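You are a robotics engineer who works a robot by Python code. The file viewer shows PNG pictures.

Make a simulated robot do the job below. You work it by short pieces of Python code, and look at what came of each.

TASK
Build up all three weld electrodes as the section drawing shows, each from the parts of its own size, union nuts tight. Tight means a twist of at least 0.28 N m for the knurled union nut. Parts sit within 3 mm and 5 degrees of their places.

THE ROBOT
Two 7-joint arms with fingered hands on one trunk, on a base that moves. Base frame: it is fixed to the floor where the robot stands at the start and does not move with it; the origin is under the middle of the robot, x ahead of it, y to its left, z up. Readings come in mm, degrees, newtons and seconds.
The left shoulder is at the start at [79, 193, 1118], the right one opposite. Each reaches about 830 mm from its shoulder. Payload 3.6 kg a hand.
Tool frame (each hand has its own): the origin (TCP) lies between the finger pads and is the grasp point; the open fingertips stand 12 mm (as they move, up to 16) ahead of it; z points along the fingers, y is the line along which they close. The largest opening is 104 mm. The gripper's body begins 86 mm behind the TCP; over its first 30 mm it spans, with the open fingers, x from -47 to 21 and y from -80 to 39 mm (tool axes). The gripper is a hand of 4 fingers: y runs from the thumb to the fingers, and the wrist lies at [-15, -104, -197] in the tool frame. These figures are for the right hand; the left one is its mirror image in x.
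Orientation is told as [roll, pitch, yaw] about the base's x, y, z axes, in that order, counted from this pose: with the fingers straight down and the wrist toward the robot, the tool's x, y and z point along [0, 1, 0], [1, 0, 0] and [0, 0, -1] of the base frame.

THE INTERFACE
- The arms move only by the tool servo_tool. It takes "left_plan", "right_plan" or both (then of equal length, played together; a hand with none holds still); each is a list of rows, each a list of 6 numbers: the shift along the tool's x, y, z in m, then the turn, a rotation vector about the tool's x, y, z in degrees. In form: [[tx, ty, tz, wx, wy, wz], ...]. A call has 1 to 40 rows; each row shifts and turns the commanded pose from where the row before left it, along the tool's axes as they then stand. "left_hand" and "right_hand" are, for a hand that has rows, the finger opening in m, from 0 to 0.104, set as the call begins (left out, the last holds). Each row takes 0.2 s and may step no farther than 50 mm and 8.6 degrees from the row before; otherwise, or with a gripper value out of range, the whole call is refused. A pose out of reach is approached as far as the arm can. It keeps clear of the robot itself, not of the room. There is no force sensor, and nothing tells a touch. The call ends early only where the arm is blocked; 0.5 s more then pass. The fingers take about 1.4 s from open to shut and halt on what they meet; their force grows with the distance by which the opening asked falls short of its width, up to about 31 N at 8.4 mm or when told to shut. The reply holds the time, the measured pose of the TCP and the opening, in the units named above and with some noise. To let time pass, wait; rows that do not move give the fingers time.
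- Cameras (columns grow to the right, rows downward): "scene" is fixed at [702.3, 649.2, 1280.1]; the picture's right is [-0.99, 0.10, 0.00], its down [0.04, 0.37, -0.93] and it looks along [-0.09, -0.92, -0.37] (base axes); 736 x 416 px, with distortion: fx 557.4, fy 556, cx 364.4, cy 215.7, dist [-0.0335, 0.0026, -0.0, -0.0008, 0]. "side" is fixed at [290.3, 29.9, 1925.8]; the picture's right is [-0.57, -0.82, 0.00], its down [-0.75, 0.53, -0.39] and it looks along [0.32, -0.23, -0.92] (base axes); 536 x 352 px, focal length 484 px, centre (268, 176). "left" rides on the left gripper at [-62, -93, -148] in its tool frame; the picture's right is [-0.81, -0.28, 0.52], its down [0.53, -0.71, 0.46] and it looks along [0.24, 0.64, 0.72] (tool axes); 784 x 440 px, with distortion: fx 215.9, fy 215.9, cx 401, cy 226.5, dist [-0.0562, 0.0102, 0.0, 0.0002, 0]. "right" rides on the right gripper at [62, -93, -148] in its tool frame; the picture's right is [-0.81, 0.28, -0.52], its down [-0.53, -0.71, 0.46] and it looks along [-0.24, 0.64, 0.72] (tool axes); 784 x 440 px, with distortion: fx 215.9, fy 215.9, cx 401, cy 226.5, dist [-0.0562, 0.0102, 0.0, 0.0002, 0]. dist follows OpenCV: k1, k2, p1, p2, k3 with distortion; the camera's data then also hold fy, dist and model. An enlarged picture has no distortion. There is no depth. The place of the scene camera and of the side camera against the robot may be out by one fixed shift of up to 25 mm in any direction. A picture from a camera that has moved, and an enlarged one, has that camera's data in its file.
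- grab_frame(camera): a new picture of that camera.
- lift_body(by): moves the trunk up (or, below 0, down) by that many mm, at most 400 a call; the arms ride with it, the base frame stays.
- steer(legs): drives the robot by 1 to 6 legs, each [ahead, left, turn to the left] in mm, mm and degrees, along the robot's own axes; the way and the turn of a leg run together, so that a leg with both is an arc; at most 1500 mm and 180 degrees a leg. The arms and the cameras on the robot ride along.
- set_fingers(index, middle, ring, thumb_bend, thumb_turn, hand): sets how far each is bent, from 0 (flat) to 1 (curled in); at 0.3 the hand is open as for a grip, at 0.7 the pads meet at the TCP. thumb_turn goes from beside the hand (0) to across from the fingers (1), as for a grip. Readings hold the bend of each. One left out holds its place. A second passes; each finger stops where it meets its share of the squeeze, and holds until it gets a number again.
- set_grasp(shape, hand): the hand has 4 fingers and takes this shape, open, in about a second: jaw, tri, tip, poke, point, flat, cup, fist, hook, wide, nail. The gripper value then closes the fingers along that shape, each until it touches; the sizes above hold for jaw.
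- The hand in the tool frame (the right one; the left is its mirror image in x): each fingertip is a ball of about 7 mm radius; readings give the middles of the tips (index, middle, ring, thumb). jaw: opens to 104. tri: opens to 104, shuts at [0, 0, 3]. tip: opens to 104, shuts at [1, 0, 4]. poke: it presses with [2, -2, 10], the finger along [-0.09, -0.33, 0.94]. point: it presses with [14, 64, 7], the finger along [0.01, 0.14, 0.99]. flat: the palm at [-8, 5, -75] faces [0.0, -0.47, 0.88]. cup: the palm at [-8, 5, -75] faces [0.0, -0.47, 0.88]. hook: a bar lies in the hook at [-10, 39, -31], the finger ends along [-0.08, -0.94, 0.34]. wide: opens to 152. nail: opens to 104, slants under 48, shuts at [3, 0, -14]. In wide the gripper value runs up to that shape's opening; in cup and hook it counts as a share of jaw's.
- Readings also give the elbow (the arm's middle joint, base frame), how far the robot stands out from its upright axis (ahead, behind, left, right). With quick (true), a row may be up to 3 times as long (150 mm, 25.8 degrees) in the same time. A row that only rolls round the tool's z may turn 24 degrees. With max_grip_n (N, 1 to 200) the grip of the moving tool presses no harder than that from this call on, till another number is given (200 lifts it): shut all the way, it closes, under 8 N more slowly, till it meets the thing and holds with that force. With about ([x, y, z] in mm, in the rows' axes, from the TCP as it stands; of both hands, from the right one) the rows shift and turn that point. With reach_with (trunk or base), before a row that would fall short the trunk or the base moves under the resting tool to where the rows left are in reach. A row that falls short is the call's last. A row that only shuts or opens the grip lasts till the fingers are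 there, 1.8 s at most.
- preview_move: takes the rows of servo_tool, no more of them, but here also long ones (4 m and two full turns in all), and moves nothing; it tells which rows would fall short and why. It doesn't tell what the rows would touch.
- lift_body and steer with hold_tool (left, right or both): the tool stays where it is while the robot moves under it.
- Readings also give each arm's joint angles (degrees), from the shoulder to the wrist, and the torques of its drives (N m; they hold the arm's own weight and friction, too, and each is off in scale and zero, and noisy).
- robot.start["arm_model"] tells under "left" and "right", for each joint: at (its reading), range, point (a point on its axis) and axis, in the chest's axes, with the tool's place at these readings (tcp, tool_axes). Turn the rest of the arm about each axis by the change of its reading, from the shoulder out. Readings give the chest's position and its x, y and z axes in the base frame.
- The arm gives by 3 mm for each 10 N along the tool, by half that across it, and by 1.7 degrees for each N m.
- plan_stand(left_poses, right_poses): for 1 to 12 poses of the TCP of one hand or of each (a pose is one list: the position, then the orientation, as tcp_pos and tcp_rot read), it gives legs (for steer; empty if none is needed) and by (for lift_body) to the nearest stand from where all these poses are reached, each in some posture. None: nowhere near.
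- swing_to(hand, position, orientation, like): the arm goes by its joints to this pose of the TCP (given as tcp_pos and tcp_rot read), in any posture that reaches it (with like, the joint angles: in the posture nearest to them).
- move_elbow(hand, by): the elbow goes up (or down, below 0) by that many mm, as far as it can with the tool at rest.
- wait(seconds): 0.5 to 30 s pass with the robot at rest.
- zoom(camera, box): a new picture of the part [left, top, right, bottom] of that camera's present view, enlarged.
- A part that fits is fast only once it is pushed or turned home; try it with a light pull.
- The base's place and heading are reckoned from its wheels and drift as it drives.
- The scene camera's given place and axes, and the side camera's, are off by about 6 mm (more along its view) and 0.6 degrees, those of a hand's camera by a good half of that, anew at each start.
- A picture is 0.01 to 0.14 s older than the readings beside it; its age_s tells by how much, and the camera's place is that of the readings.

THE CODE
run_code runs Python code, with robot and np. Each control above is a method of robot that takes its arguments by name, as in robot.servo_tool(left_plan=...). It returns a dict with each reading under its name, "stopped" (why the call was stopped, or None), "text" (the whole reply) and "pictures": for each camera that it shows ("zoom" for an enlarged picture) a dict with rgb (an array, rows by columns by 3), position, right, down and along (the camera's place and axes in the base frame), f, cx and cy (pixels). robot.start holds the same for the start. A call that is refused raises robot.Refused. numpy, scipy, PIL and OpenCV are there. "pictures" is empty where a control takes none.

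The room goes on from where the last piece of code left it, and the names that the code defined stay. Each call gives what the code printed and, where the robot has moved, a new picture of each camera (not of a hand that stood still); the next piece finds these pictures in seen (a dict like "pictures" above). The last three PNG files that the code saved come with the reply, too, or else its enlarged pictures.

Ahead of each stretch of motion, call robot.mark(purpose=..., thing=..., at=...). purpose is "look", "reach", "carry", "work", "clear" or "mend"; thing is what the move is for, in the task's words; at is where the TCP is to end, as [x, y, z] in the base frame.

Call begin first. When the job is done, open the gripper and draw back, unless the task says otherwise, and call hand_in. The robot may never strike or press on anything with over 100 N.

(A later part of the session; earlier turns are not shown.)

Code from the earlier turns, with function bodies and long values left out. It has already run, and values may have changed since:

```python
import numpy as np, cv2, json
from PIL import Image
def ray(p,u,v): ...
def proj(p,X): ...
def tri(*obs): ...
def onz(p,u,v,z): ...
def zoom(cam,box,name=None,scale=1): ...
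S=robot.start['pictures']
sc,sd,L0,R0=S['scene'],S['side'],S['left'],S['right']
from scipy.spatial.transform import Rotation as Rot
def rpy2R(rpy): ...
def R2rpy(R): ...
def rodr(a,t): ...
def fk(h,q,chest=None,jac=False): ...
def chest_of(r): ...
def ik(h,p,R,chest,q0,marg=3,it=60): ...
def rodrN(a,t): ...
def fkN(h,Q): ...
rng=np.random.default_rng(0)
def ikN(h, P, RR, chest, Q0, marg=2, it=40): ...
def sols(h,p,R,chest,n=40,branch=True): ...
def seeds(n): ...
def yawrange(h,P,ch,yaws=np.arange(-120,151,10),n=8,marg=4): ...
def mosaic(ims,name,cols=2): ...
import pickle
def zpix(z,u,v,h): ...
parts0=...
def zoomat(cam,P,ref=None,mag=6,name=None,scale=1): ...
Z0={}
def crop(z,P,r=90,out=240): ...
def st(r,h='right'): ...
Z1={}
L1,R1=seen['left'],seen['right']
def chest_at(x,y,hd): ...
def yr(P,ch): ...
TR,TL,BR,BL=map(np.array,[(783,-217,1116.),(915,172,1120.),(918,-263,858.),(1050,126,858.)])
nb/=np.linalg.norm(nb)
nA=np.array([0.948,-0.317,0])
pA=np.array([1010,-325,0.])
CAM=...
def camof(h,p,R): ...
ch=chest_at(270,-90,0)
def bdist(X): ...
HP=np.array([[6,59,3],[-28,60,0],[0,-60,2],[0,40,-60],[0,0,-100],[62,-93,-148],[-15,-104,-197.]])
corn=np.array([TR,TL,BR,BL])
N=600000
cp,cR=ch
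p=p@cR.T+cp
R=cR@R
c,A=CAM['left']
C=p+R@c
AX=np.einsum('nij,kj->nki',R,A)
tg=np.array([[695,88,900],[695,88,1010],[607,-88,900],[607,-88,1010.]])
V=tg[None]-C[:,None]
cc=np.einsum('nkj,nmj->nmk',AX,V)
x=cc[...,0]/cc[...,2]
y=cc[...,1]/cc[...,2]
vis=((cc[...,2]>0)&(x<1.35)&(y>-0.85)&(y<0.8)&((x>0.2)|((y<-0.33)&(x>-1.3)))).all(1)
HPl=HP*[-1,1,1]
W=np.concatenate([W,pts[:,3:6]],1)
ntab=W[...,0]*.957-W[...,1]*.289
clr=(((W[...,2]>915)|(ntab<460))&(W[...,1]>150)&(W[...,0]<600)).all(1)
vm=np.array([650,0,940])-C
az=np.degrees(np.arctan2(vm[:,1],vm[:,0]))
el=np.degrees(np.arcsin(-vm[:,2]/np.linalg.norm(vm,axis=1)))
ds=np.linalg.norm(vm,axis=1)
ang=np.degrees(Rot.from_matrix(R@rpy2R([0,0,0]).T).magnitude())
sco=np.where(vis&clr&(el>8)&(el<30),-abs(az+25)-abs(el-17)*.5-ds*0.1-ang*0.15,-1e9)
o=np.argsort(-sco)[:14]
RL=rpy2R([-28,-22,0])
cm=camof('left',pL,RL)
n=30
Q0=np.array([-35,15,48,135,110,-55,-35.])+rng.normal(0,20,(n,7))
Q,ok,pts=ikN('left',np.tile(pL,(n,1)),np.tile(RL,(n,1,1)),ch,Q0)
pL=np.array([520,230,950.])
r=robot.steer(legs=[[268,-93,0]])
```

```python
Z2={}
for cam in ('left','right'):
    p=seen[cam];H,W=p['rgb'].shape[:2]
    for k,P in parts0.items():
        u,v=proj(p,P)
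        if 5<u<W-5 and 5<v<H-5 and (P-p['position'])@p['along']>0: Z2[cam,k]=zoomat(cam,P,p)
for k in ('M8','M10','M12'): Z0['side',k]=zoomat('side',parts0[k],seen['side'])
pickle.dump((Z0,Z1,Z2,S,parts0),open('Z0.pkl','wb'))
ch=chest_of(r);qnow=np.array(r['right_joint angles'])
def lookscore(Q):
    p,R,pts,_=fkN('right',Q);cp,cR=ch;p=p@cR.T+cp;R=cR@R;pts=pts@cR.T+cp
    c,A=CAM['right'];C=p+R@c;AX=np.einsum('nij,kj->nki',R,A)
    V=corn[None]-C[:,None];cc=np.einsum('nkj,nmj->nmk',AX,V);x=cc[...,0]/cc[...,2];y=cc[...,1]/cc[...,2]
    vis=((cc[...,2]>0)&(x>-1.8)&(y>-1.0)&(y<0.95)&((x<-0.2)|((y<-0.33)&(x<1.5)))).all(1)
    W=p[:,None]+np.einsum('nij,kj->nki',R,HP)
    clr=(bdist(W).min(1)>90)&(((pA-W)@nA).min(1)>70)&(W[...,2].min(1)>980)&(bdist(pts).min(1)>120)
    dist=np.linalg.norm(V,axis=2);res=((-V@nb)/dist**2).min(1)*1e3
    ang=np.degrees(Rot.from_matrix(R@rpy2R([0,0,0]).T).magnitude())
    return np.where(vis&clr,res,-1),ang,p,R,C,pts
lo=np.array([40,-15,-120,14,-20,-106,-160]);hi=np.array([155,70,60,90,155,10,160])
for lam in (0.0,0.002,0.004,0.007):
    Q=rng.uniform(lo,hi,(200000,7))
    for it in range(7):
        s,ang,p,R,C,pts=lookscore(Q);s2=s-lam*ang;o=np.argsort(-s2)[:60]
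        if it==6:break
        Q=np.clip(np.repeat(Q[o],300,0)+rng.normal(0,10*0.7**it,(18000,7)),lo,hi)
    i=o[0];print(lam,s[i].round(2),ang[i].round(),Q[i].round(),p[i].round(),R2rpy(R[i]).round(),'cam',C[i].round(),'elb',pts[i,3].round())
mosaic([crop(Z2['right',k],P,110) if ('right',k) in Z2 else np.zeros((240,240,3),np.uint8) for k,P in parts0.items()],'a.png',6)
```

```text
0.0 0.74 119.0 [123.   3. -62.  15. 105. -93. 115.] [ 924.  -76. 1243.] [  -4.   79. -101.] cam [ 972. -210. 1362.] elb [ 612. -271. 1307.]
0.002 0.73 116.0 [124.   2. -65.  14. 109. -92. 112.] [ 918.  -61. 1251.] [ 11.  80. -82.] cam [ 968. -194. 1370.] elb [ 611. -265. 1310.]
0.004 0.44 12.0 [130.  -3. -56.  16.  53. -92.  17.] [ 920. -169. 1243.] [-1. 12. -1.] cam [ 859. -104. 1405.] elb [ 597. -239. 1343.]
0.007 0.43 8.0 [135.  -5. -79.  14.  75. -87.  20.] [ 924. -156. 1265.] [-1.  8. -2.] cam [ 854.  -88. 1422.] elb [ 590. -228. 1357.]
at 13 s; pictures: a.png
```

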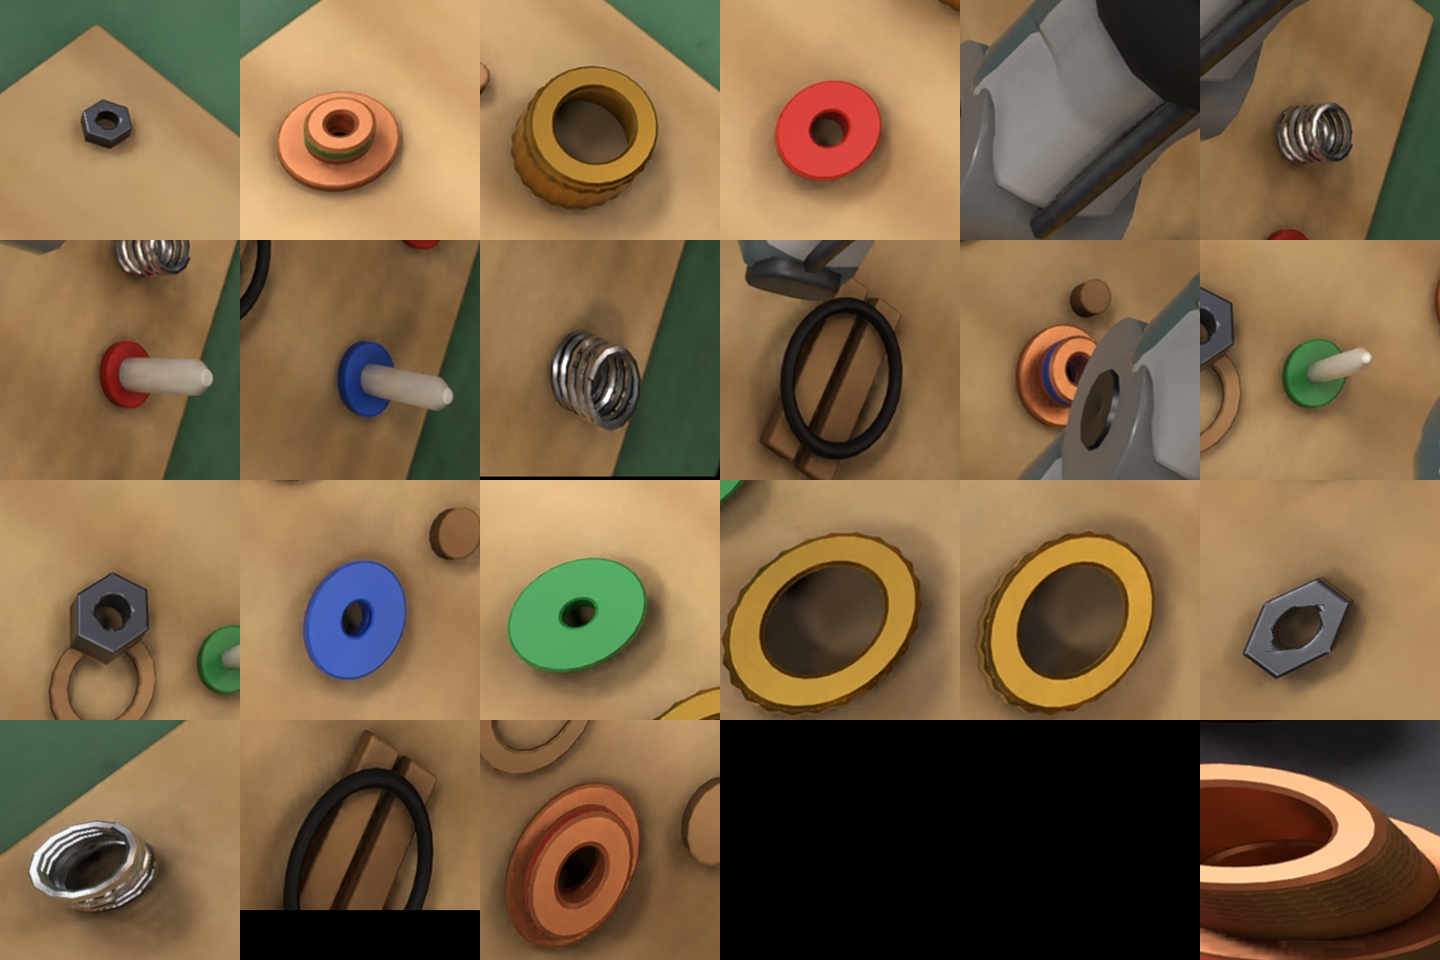

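```python
from scipy.spatial.transform import Slerp
def pose_of(r,h='right'): return np.array(r[h+'_tcp_pos'],float),rpy2R(r[h+'_tcp_rot'])
def densify(wps,rad):
    # wps: list of (p,R); corners rounded with quadratic beziers; returns dense points and leg parameter
    P=[np.array(w[0],float) for w in wps];n=len(P);out=[];par=[]
    L=[np.linalg.norm(P[i+1]-P[i]) for i in range(n-1)]
    rr=[0]+[min(rad[i-1] if hasattr(rad,'__len__') else rad,L[i-1]*(0.5 if i>1 else 0.8),L[i]*(0.5 if i<n-2 else 0.8)) for i in range(1,n-1)]+[0]
    for i in range(n-1):
        a=rr[i]/L[i] if L[i]>1e-6 else 0;b=1-(rr[i+1]/L[i] if L[i]>1e-6 else 0)
        for s in np.linspace(a,b,80): out.append(P[i]+s*(P[i+1]-P[i]));par.append(i+s)
        if i<n-2 and rr[i+1]>0:
            A=P[i]+b*(P[i+1]-P[i]);c=rr[i+1]/L[i+1];B=P[i+1]+c*(P[i+2]-P[i+1])
            for s in np.linspace(0,1,40)[1:-1]:
                out.append((1-s)**2*A+2*s*(1-s)*P[i+1]+s*s*B);par.append((1-s)**2*(i+b)+2*s*(1-s)*(i+1)+s*s*(i+1+c))
    return np.array(out),np.array(par)
def path(wps,v=42,w=7.5,rad=40,acc=14,vend=4):
    X,par=densify(wps,rad);sl=Slerp(np.arange(len(wps)),Rot.from_matrix(np.array([x[1] for x in wps])))
    par=np.clip(par,0,len(wps)-1);Rs=sl(par)
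    ds=np.maximum(np.linalg.norm(np.diff(X,axis=0),axis=1),np.degrees((Rs[:-1].inv()*Rs[1:]).magnitude())*v/w)+1e-9
    s=np.r_[0,np.cumsum(ds)];Ltot=s[-1];sm=(s[1:]+s[:-1])/2
    vv=np.minimum(v,np.minimum(np.sqrt(2*acc*sm+vend**2),np.sqrt(2*acc*0.7*(Ltot-sm)+vend**2)))
    t=np.r_[0,np.cumsum(ds/vv)];n=max(1,int(np.ceil(t[-1])));tt=np.linspace(0,t[-1],n+1)
    Pp=np.c_[[np.interp(tt,t,X[:,k]) for k in range(3)]].T;Rr=sl(np.clip(np.interp(tt,t,par),0,len(wps)-1)).as_matrix()
    return list(zip(Pp,Rr))
def rows_of(ps):
    return [np.r_[a[1].T@(b[0]-a[0])/1000,np.degrees(Rot.from_matrix(a[1].T@b[1]).as_rotvec())].tolist() for a,b in zip(ps[:-1],ps[1:])]
CMD={'right':pose_of(r),'left':pose_of(r,'left')};LAST=r
def go(wps,h='right',hand=None,grip=None,pad=0,prev=False,quiet=False,**kw):
    global LAST
    wps=[CMD[h]]+[(np.array(w[0],float),w[1] if np.shape(w[1])==(3,3) else rpy2R(w[1] if np.ndim(w[1]) else [0,0,w[1]])) for w in wps]
    ps=path(wps,**kw);rows=rows_of(ps)+[[0]*6]*pad
    if prev:
        print(len(rows),'rows;',robot.preview_move(**{h+'_plan':rows})['text']);return ps
    a={h+'_plan':rows}
    if hand is not None:a[h+'_hand']=hand/1000
    if grip is not None:a['max_grip_n']=grip
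    r=robot.servo_tool(**a);LAST=r;CMD[h]=ps[-1]
    p,R=pose_of(r,h);e=p-ps[-1][0];ea=np.degrees(Rot.from_matrix(R@ps[-1][1].T).as_rotvec())
    if r['stopped'] or np.linalg.norm(e)>6: print('!!',r['text'].splitlines()[-1])
    if 'commanded pose is now the measured' in r['text']: CMD[h]=(p,R)
    if not quiet: print(len(rows),'rows',end=' ');st(r,h);print('   err',e.round(1),ea.round(1))
    return r
pk,Rk,_=fk('right',[124,4,-62,24,105,-92,112],ch);print(pk,R2rpy(Rk),lookscore(np.array([[124,4,-62,24,105,-92,112.]]))[0])
Rm=Slerp([0,1],Rot.from_matrix([CMD['right'][1],Rk]))(0.4).as_matrix()
ps=go([([820,-370,1290],Rm),(pk,Rk)],prev=True,rad=120)
for p,R in ps: W=p+HP@R.T;print(p.round(),bdist(W).min().round(),((pA-W)@nA).min().round())
```

```text
[ 900.9  -44.  1270.1] [ 30.3  76.  -58.1] [-1.]
19 rows; right hand would fall short: row 11, 12, 13, 14, 15, 16, 19 (row 11: joint 2 at its end (1 is at the shoulder); short by 7.0 mm and 1.0 degrees; another posture of the arm reaches the last pose; with reach_with the robot looks for a place from which the rows are in reach)
right fingertips at the last pose, as now bent (base frame): [[913.0, -52.0, 1215.0], [897.0, -52.0, 1211.0], [880.0, -57.0, 1210.0], [893.0, -30.0, 1328.0]]
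[ 598. -534. 1172.] 340.0 259.0
[ 606. -528. 1176.] 333.0 253.0
[ 624. -515. 1186.] 318.0 240.0
[ 652. -494. 1200.] 297.0 222.0
[ 682. -472. 1217.] 276.0 202.0
[ 713. -449. 1233.] 260.0 183.0
[ 743. -426. 1249.] 247.0 164.0
[ 772. -400. 1263.] 235.0 145.0
[ 797. -369. 1273.] 222.0 129.0
[ 816. -339. 1280.] 208.0 120.0
[ 831. -308. 1283.] 195.0 116.0
[ 843. -274. 1284.] 173.0 117.0
[ 853. -238. 1282.] 152.0 122.0
[ 862. -201. 1280.] 138.0 123.0
[ 871. -164. 1277.] 127.0 116.0
[ 880. -127. 1275.] 117.0 110.0
[ 889.  -94. 1273.] 109.0 106.0
[ 895.  -69. 1272.] 104.0 105.0
[ 899.  -52. 1271.] 101.0 104.0
[ 901.  -44. 1270.] 100.0 104.0
at 13 s; pictures: scene, side
```

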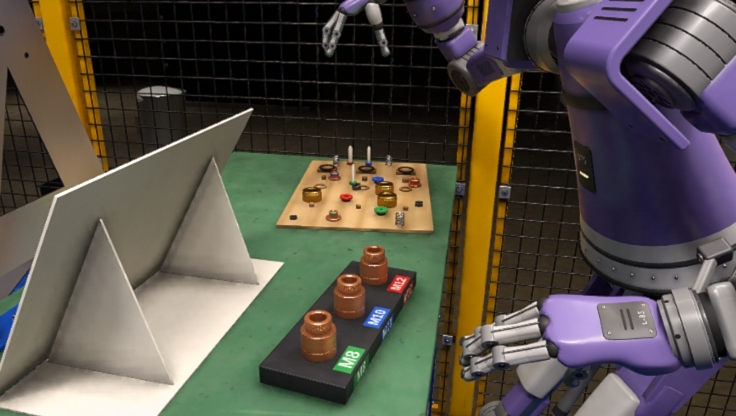

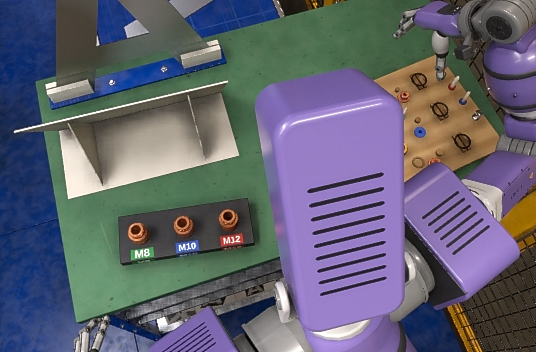

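```python
lo2=lo.copy();lo2[3]=24
Q=np.clip(np.array([124,4,-62,24,105,-92,112.])+rng.normal(0,6,(100000,7)),lo2,hi)
s,ang,p,R,C,pts=lookscore(Q);i=np.argmax(s-0.002*ang);qk=Q[i];pk,Rk=p[i],R[i];print(s[i],qk.round(),pk,R2rpy(Rk),C[i])
cm=camof('right',pk,Rk);print([proj(cm,c).round() for c in corn])
for t in np.linspace(0,1,11):
    p,R,pts=fk('right',qnow+(qk-qnow)*t,ch);W=p+HP@R.T
    a=CMD['right'][0];u=(pk-a)/np.linalg.norm(pk-a);dv=(p-a)-u*((p-a)@u)
    print(p.round(),'board',bdist(W).min().round(),'A',((pA-W)@nA).min().round(),'fence t',(W@[.289,.957,0]).min().round(),'dev',np.linalg.norm(dv).round())
```

```text
0.7148212590406663 [120.   4. -50.  24.  97. -92. 113.] [ 908.2  -47.6 1260.2] [ 33.6  81.  -56.3] [ 961.5 -181.6 1376.8]
[array([632., 158.]), array([355., 261.]), array([534.,  33.]), array([364., 153.])]
[ 597. -535. 1172.] board 341.0 A 260.0 fence t -384.0 dev 1.0
[ 632. -518. 1149.] board 316.0 A 234.0 fence t -412.0 dev 34.0
[ 675. -488. 1133.] board 278.0 A 207.0 fence t -416.0 dev 64.0
[ 722. -446. 1127.] board 227.0 A 176.0 fence t -395.0 dev 87.0
[ 769. -392. 1132.] board 169.0 A 147.0 fence t -351.0 dev 99.0
[ 812. -329. 1146.] board 112.0 A 128.0 fence t -288.0 dev 99.0
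[ 846. -261. 1166.] board 72.0 A 107.0 fence t -214.0 dev 87.0
[ 870. -193. 1188.] board 71.0 A 85.0 fence t -138.0 dev 68.0
[ 887. -131. 1211.] board 69.0 A 77.0 fence t -68.0 dev 45.0
[ 898.  -81. 1234.] board 73.0 A 81.0 fence t -9.0 dev 23.0
[ 908.  -48. 1260.] board 93.0 A 91.0 fence t 36.0 dev 0.0
at 13 s; pictures: none, as the robot has not moved
```

```python
mask=np.ones((440,784),np.uint8)
cv2.fillPoly(mask,[np.array([(403,215),(425,193),(455,166),(480,164),(560,188),(620,206),(680,178),(784,166),(784,440),(600,440),(560,355),(490,285),(430,330),(400,352),(363,357),(366,335),(403,293),(413,255),(408,230)])],0)
mask=cv2.erode(mask,np.ones((17,17),np.uint8),borderValue=0)
gg=np.array([TR+a*(TL-TR)+b*(BR-TR) for a in np.linspace(0,1,6) for b in np.linspace(0,1,4)])
def lookscore(Q):
    p,R,pts,_=fkN('right',Q);cp,cR=ch;p=p@cR.T+cp;R=cR@R;pts=pts@cR.T+cp
    c,A=CAM['right'];C=p+R@c;AX=np.einsum('nij,kj->nki',R,A)
    V=gg[None]-C[:,None];cc=np.einsum('nkj,nmj->nmk',AX,V);x=cc[...,0]/cc[...,2];y=cc[...,1]/cc[...,2]
    r2=x*x+y*y;k=1-0.0562*r2+0.0102*r2*r2;u=np.clip(401+215.9*x*k,0,783).astype(int);v=np.clip(226.5+215.9*y*k,0,439).astype(int)
    vis=((cc[...,2]>0)&(mask[v,u]>0)).mean(1)
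    W=p[:,None]+np.einsum('nij,kj->nki',R,HP)
    clr=(bdist(W).min(1)>100)&(((pA-W)@nA).min(1)>70)&(W[...,2].min(1)>980)&(bdist(pts).min(1)>120)
    dist=np.linalg.norm(V,axis=2);res=((-V@nb)/dist**2).min(1)*1e3
    ang=np.degrees(Rot.from_matrix(R@rpy2R([0,0,0]).T).magnitude())
    return np.where(clr,res-3*(1-vis),-5),ang,p,R,C,pts
lo2[3]=20
cands=[]
for lam in (0.0,0.001,0.002,0.003):
    Q=rng.uniform(lo2,hi,(100000,7))
    for it in range(8):
        s,ang,p,R,C,pts=lookscore(Q);s2=s-lam*ang;o=np.argsort(-s2)[:60]
        if it==7:break
        Q=np.clip(np.repeat(Q[o],200,0)+rng.normal(0,10*0.7**it,(12000,7)),lo2,hi)
    i=o[0];print(lam,s[i].round(2),ang[i].round(),Q[i].round(),p[i].round(),R2rpy(R[i]).round(),'cam',C[i].round(),'elb',pts[i,3].round());cands.append(Q[i])
    out=[]
    for t in np.linspace(0,1,11):
        pp,RR,_=fk('right',qnow+(Q[i]-qnow)*t,ch);W=pp+HP@RR.T;out.append((int(pp[2]),int(bdist(W).min()),int(((pA-W)@nA).min())))
    print('   ',out)
```

```text
0.0 0.67 128.0 [ 127.    4.  -64.   20.  109. -105.  135.] [ 875.  -78. 1271.] [ -44.   66. -143.] cam [ 948. -207. 1382.] elb [ 607. -279. 1325.]
    [(1172, 340, 259), (1145, 310, 239), (1129, 264, 218), (1125, 205, 188), (1133, 139, 166), (1149, 78, 133), (1169, 28, 100), (1190, 26, 83), (1212, 38, 80), (1236, 67, 84), (1270, 102, 96)]
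0.001 0.67 119.0 [ 131.    5.  -90.   21.  135. -102.  123.] [ 862.  -66. 1274.] [ -37.   71. -127.] cam [ 945. -187. 1388.] elb [ 604. -280. 1334.]
    [(1172, 340, 259), (1138, 291, 243), (1121, 229, 227), (1119, 156, 206), (1129, 80, 190), (1146, 10, 152), (1165, 2, 126), (1182, 12, 114), (1201, 26, 107), (1228, 52, 103), (1274, 102, 105)]
0.002 0.56 40.0 [125.  13. -79.  20.  92. -97.  31.] [ 891. -245. 1173.] [ 16.  33. -12.] cam [ 902. -229. 1358.] elb [ 609. -323. 1308.]
    [(1172, 340, 259), (1137, 310, 232), (1107, 267, 206), (1086, 211, 184), (1073, 148, 159), (1069, 88, 143), (1071, 46, 130), (1079, 44, 114), (1094, 33, 107), (1123, 59, 93), (1173, 106, 71)]
0.003 0.55 35.0 [ 118.    4.  -12.   20.   23. -105.   21.] [ 894. -236. 1173.] [14. 30. -9.] cam [ 896. -212. 1357.] elb [ 615. -296. 1291.]
    [(1172, 340, 259), (1153, 358, 224), (1128, 361, 188), (1103, 344, 151), (1083, 308, 117), (1074, 256, 88), (1077, 199, 63), (1090, 147, 50), (1112, 109, 49), (1140, 93, 58), (1173, 103, 73)]
at 13 s; pictures: none, as the robot has not moved
```

```python
qk=cands[1].copy();pk,Rk,_=fk('right',qk,ch);print(pk,R2rpy(Rk))
sl=Slerp([0,1],Rot.from_matrix([CMD['right'][1],Rk]))
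for mid,f in (([760,-330,1270],0.15),([760,-330,1270],0.5),([720,-250,1290],0.3),([700,-400,1250],0.6),([800,-400,1330],0.3)):
    print(mid,f);ps=go([(mid,sl(f).as_matrix()),(pk,Rk)],prev=True,rad=120)
    print('  clr',min(bdist(p+HP@R.T).min() for p,R in ps).round())
```

```text
[ 862.2  -66.  1274.3] [ -37.4   71.2 -127.3]
[760, -330, 1270] 0.15
23 rows; right hand would fall short: row 13, 14, 15, 16, 17, 18, 19, 20, 22 (row 13: joint 2 at its end (1 is at the shoulder); short by 7.0 mm and 2.0 degrees; another posture of the arm reaches the last pose; with reach_with the robot looks for a place from which the rows are in reach)
right fingertips at the last pose, as now bent (base frame): [[856.0, -78.0, 1219.0], [839.0, -77.0, 1221.0], [822.0, -80.0, 1225.0], [873.0, -49.0, 1331.0]]
  clr 102.0
[760, -330, 1270] 0.5
19 rows; right hand would fall short: row 13, 14, 15, 16, 17, 18 (row 13: joint 2 at its end (1 is at the shoulder); short by 28.0 mm and 6.0 degrees; another posture of the arm reaches the last pose; with reach_with the robot looks for a place from which the rows are in reach)
right fingertips at the last pose, as now bent (base frame): [[855.0, -78.0, 1218.0], [838.0, -77.0, 1221.0], [822.0, -80.0, 1225.0], [872.0, -49.0, 1331.0]]
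  clr 102.0
[720, -250, 1290] 0.3
22 rows; right hand would fall short: row 13, 14, 15, 16, 17, 18, 19, 20, 21 (row 13: joint 2 at its end (1 is at the shoulder); short by 12.0 mm and 3.0 degrees; another posture of the arm reaches the last pose; with reach_with the robot looks for a place from which the rows are in reach)
right fingertips at the last pose, as now bent (base frame): [[856.0, -78.0, 1218.0], [839.0, -77.0, 1220.0], [822.0, -80.0, 1225.0], [873.0, -49.0, 1330.0]]
  clr 102.0
[700, -400, 1250] 0.6
21 rows; right hand would fall short: row 16, 17, 18, 19, 20, 21 (row 16: joint 2 at its end (1 is at the shoulder); short by 6.0 mm and 1.0 degrees; another posture of the arm reaches the last pose; with reach_with the robot looks for a place from which the rows are in reach)
right fingertips at the last pose, as now bent (base frame): [[856.0, -78.0, 1218.0], [839.0, -77.0, 1221.0], [822.0, -80.0, 1225.0], [873.0, -49.0, 1331.0]]
  clr 96.0
[800, -400, 1330] 0.3
21 rows; right hand would fall short: row 11, 12, 13, 14, 15, 16 (row 11: joint 2 at its end (1 is at the shoulder); short by 23.0 mm and 6.0 degrees; another posture of the arm reaches the last pose; with reach_with the robot looks for a place from which the rows are in reach)
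right fingertips at the last pose, as now bent (base frame): [[856.0, -78.0, 1218.0], [839.0, -76.0, 1220.0], [822.0, -80.0, 1225.0], [873.0, -49.0, 1330.0]]
  clr 102.0
at 13 s; pictures: scene, side
```

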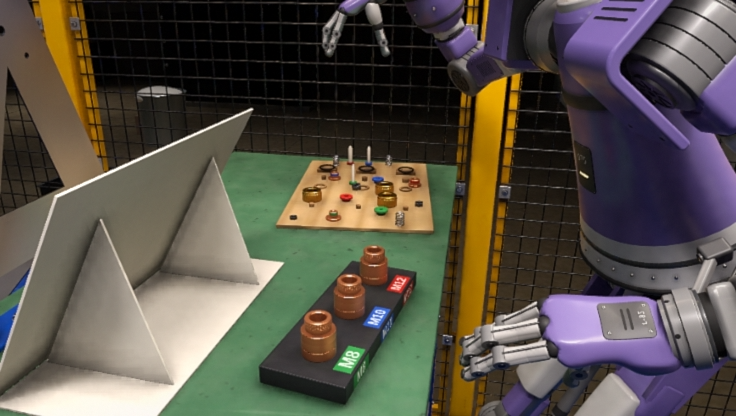

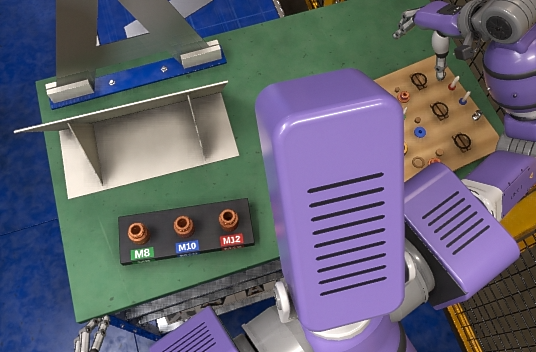

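```python
pm=np.array([790,-370,1290.]);Rm=sl(0.45).as_matrix();print(R2rpy(Rm))
n=30;Q0=np.array([120,30,-75,55,110,-95,60.])+rng.normal(0,15,(n,7))
Q,ok,pts=ikN('right',np.tile(pm,(n,1)),np.tile(Rm,(n,1,1)),ch,Q0)
for i in np.where(ok)[0][np.argsort(Q[ok][:,2])][::4]: print(Q[i].round(),pts[i,3].round(),pts[i,5].round())
i=np.where(ok)[0][np.argmin(np.abs(Q[ok][:,2]+70))];qm=Q[i];print(qm)
for qa,qb in((qnow,qm),(qm,qk)):
  for t in np.linspace(0,1,9):
    p,R,pts=fk('right',qa+(qb-qa)*t,ch);W=p+HP@R.T
    print(p.round(),'board',bdist(W).min().round(),'A',((pA-W)@nA).min().round(),'fence t',(W@[.289,.957,0]).min().round())
```

```text
[ 13.7  34.9 -34.7]
[ 146.   42.  -99.   55.  108. -106.   59.] [ 519. -468. 1371.] [ 773. -433. 1504.]
[ 142.   42.  -90.   55.  103. -109.   60.] [ 525. -468. 1360.] [ 773. -433. 1504.]
[ 142.   42.  -89.   55.  102. -110.   60.] [ 526. -468. 1357.] [ 773. -433. 1504.]
[ 140.   42.  -86.   55.  100. -111.   60.] [ 528. -468. 1354.] [ 773. -433. 1504.]
[ 139.   42.  -83.   55.   98. -112.   60.] [ 530. -468. 1350.] [ 773. -433. 1504.]
[ 138.   42.  -81.   55.   97. -112.   60.] [ 532. -468. 1348.] [ 773. -433. 1504.]
[ 138.   42.  -80.   55.   96. -113.   60.] [ 533. -467. 1346.] [ 773. -433. 1504.]
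[ 138.   42.  -80.   55.   96. -113.   60.] [ 533. -467. 1346.] [ 773. -433. 1504.]
[ 137.5   41.7  -79.6   54.7   95.6 -113.    60.4]
[ 597. -535. 1172.] board 341.0 A 260.0 fence t -384.0
[ 629. -509. 1155.] board 303.0 A 237.0 fence t -388.0
[ 664. -476. 1148.] board 259.0 A 217.0 fence t -372.0
[ 697. -438. 1152.] board 214.0 A 200.0 fence t -341.0
[ 726. -402. 1165.] board 176.0 A 180.0 fence t -299.0
[ 750. -372. 1184.] board 153.0 A 165.0 fence t -256.0
[ 768. -355. 1210.] board 153.0 A 152.0 fence t -219.0
[ 783. -353. 1244.] board 178.0 A 141.0 fence t -196.0
[ 790. -370. 1290.] board 229.0 A 135.0 fence t -191.0
[ 790. -370. 1290.] board 229.0 A 135.0 fence t -191.0
[ 805. -330. 1288.] board 199.0 A 135.0 fence t -163.0
[ 818. -291. 1286.] board 173.0 A 138.0 fence t -135.0
[ 829. -251. 1284.] board 145.0 A 128.0 fence t -106.0
[ 839. -213. 1282.] board 125.0 A 117.0 fence t -78.0
[ 847. -175. 1280.] board 116.0 A 109.0 fence t -49.0
[ 854. -138. 1278.] board 109.0 A 105.0 fence t -21.0
[ 859. -101. 1276.] board 106.0 A 103.0 fence t 6.0
[ 862.  -66. 1274.] board 102.0 A 105.0 fence t 33.0
at 13 s; pictures: none, as the robot has not moved
```

```python
pm=np.array([785,-350,1255.])
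Q,ok,pts=ikN('right',pm[None],Rm[None],ch,np.array([[128,38,-85,58,105,-100,58.]]));qm=Q[0];print(qm,ok)
print(min(bdist(fk('right',qnow+(qm-qnow)*t,ch)[0]+HP@fk('right',qnow+(qm-qnow)*t,ch)[1].T).min() for t in np.linspace(0,1,21)))
robot.mark(purpose='look',thing='section drawing',at=pk.round().tolist())
r=robot.swing_to(hand='right',position=pm.tolist(),orientation=R2rpy(Rm).tolist(),like=qm.tolist());st(r)
CMD['right']=pose_of(r)
txt=robot.preview_move(right_plan=rows_of(path([CMD['right'],(pk,Rk)])))['text'];print(txt)
if 'short' not in txt: r=go([(pk,Rk)])
```

```text
[ 137.1   46.1  -86.1   66.4  101.5 -106.2   67.1] [ True]
124.91977921800387
t 17.3 stopped None | right [785.8, -349.5, 1254.8] [13.5, 35.0, -35.0] gap 103.6 q [137.6, 46.1, -87.1, 66.4, 102.1, -106.0, 67.3]
every row is in reach
right fingertips at the last pose, as now bent (base frame): [[855.0, -78.0, 1218.0], [838.0, -77.0, 1220.0], [822.0, -81.0, 1225.0], [872.0, -49.0, 1331.0]]
12 rows t 20.2 stopped None | right [860.7, -67.0, 1274.7] [-36.7, 71.6, -126.3] gap 103.6 q [129.1, 6.8, -80.2, 24.6, 126.6, -101.9, 125.1]
   err [-1.5 -1.   0.4] [ 0.2 -0.4  0.3]
at 20 s; pictures: scene, right, side
```

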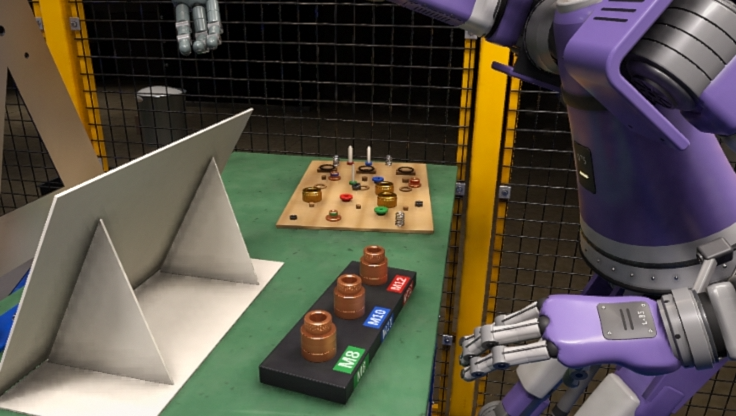

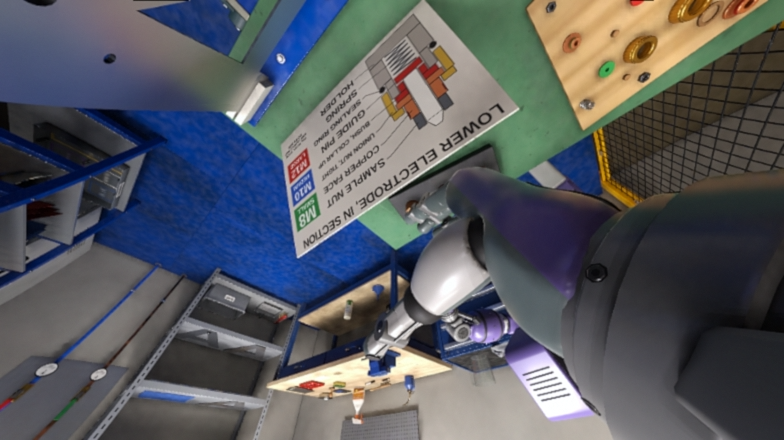

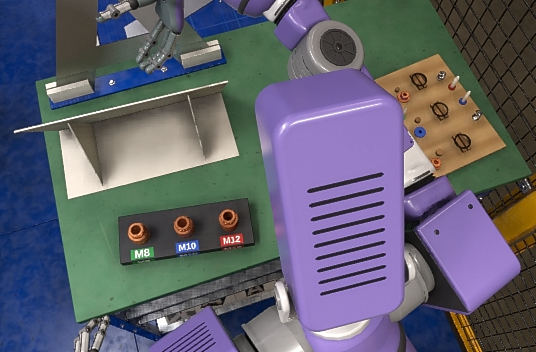

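```python
RD=seen['right']
tiles=[zoom('right',[l,t,l+131,t+74]) for t in (0,50,100,150,190) for l in (270,340,410)]
cpx=[(520,108),(297,258),(281,146),(423,0)]  # TR,TL,BL,BR
dirs=np.array([ray(RD,*c)[1] for c in cpx])
Wd,Hd=1640,1160;mg=30
dst=np.float32([[mg,mg],[Wd-mg,mg],[Wd-mg,Hd-mg],[mg,Hd-mg]])
out=np.zeros((Hd,Wd,3));wt=np.zeros((Hd,Wd))
for z in tiles:
    src=np.float32([proj(z,z['position']+d*400) for d in dirs]);H=cv2.getPerspectiveTransform(src,dst)
    h,w=z['rgb'].shape[:2];ww=np.outer(np.hanning(h),np.hanning(w))**2+1e-6
    a=cv2.warpPerspective(ww,H,(Wd,Hd));out+=cv2.warpPerspective(z['rgb'],H,(Wd,Hd),flags=cv2.INTER_CUBIC)*a[...,None];wt+=a
dr=(out/np.maximum(wt,1e-9)[...,None]).clip(0,255).astype(np.uint8);Image.fromarray(dr).save('a.png');Image.fromarray(dr).save('drawing.png')
Image.fromarray(dr[150:1150,50:950]).resize((1350,1500),Image.LANCZOS).save('b.png')
```

```text
at 20 s; pictures: a.png, drawing.png, b.png
```

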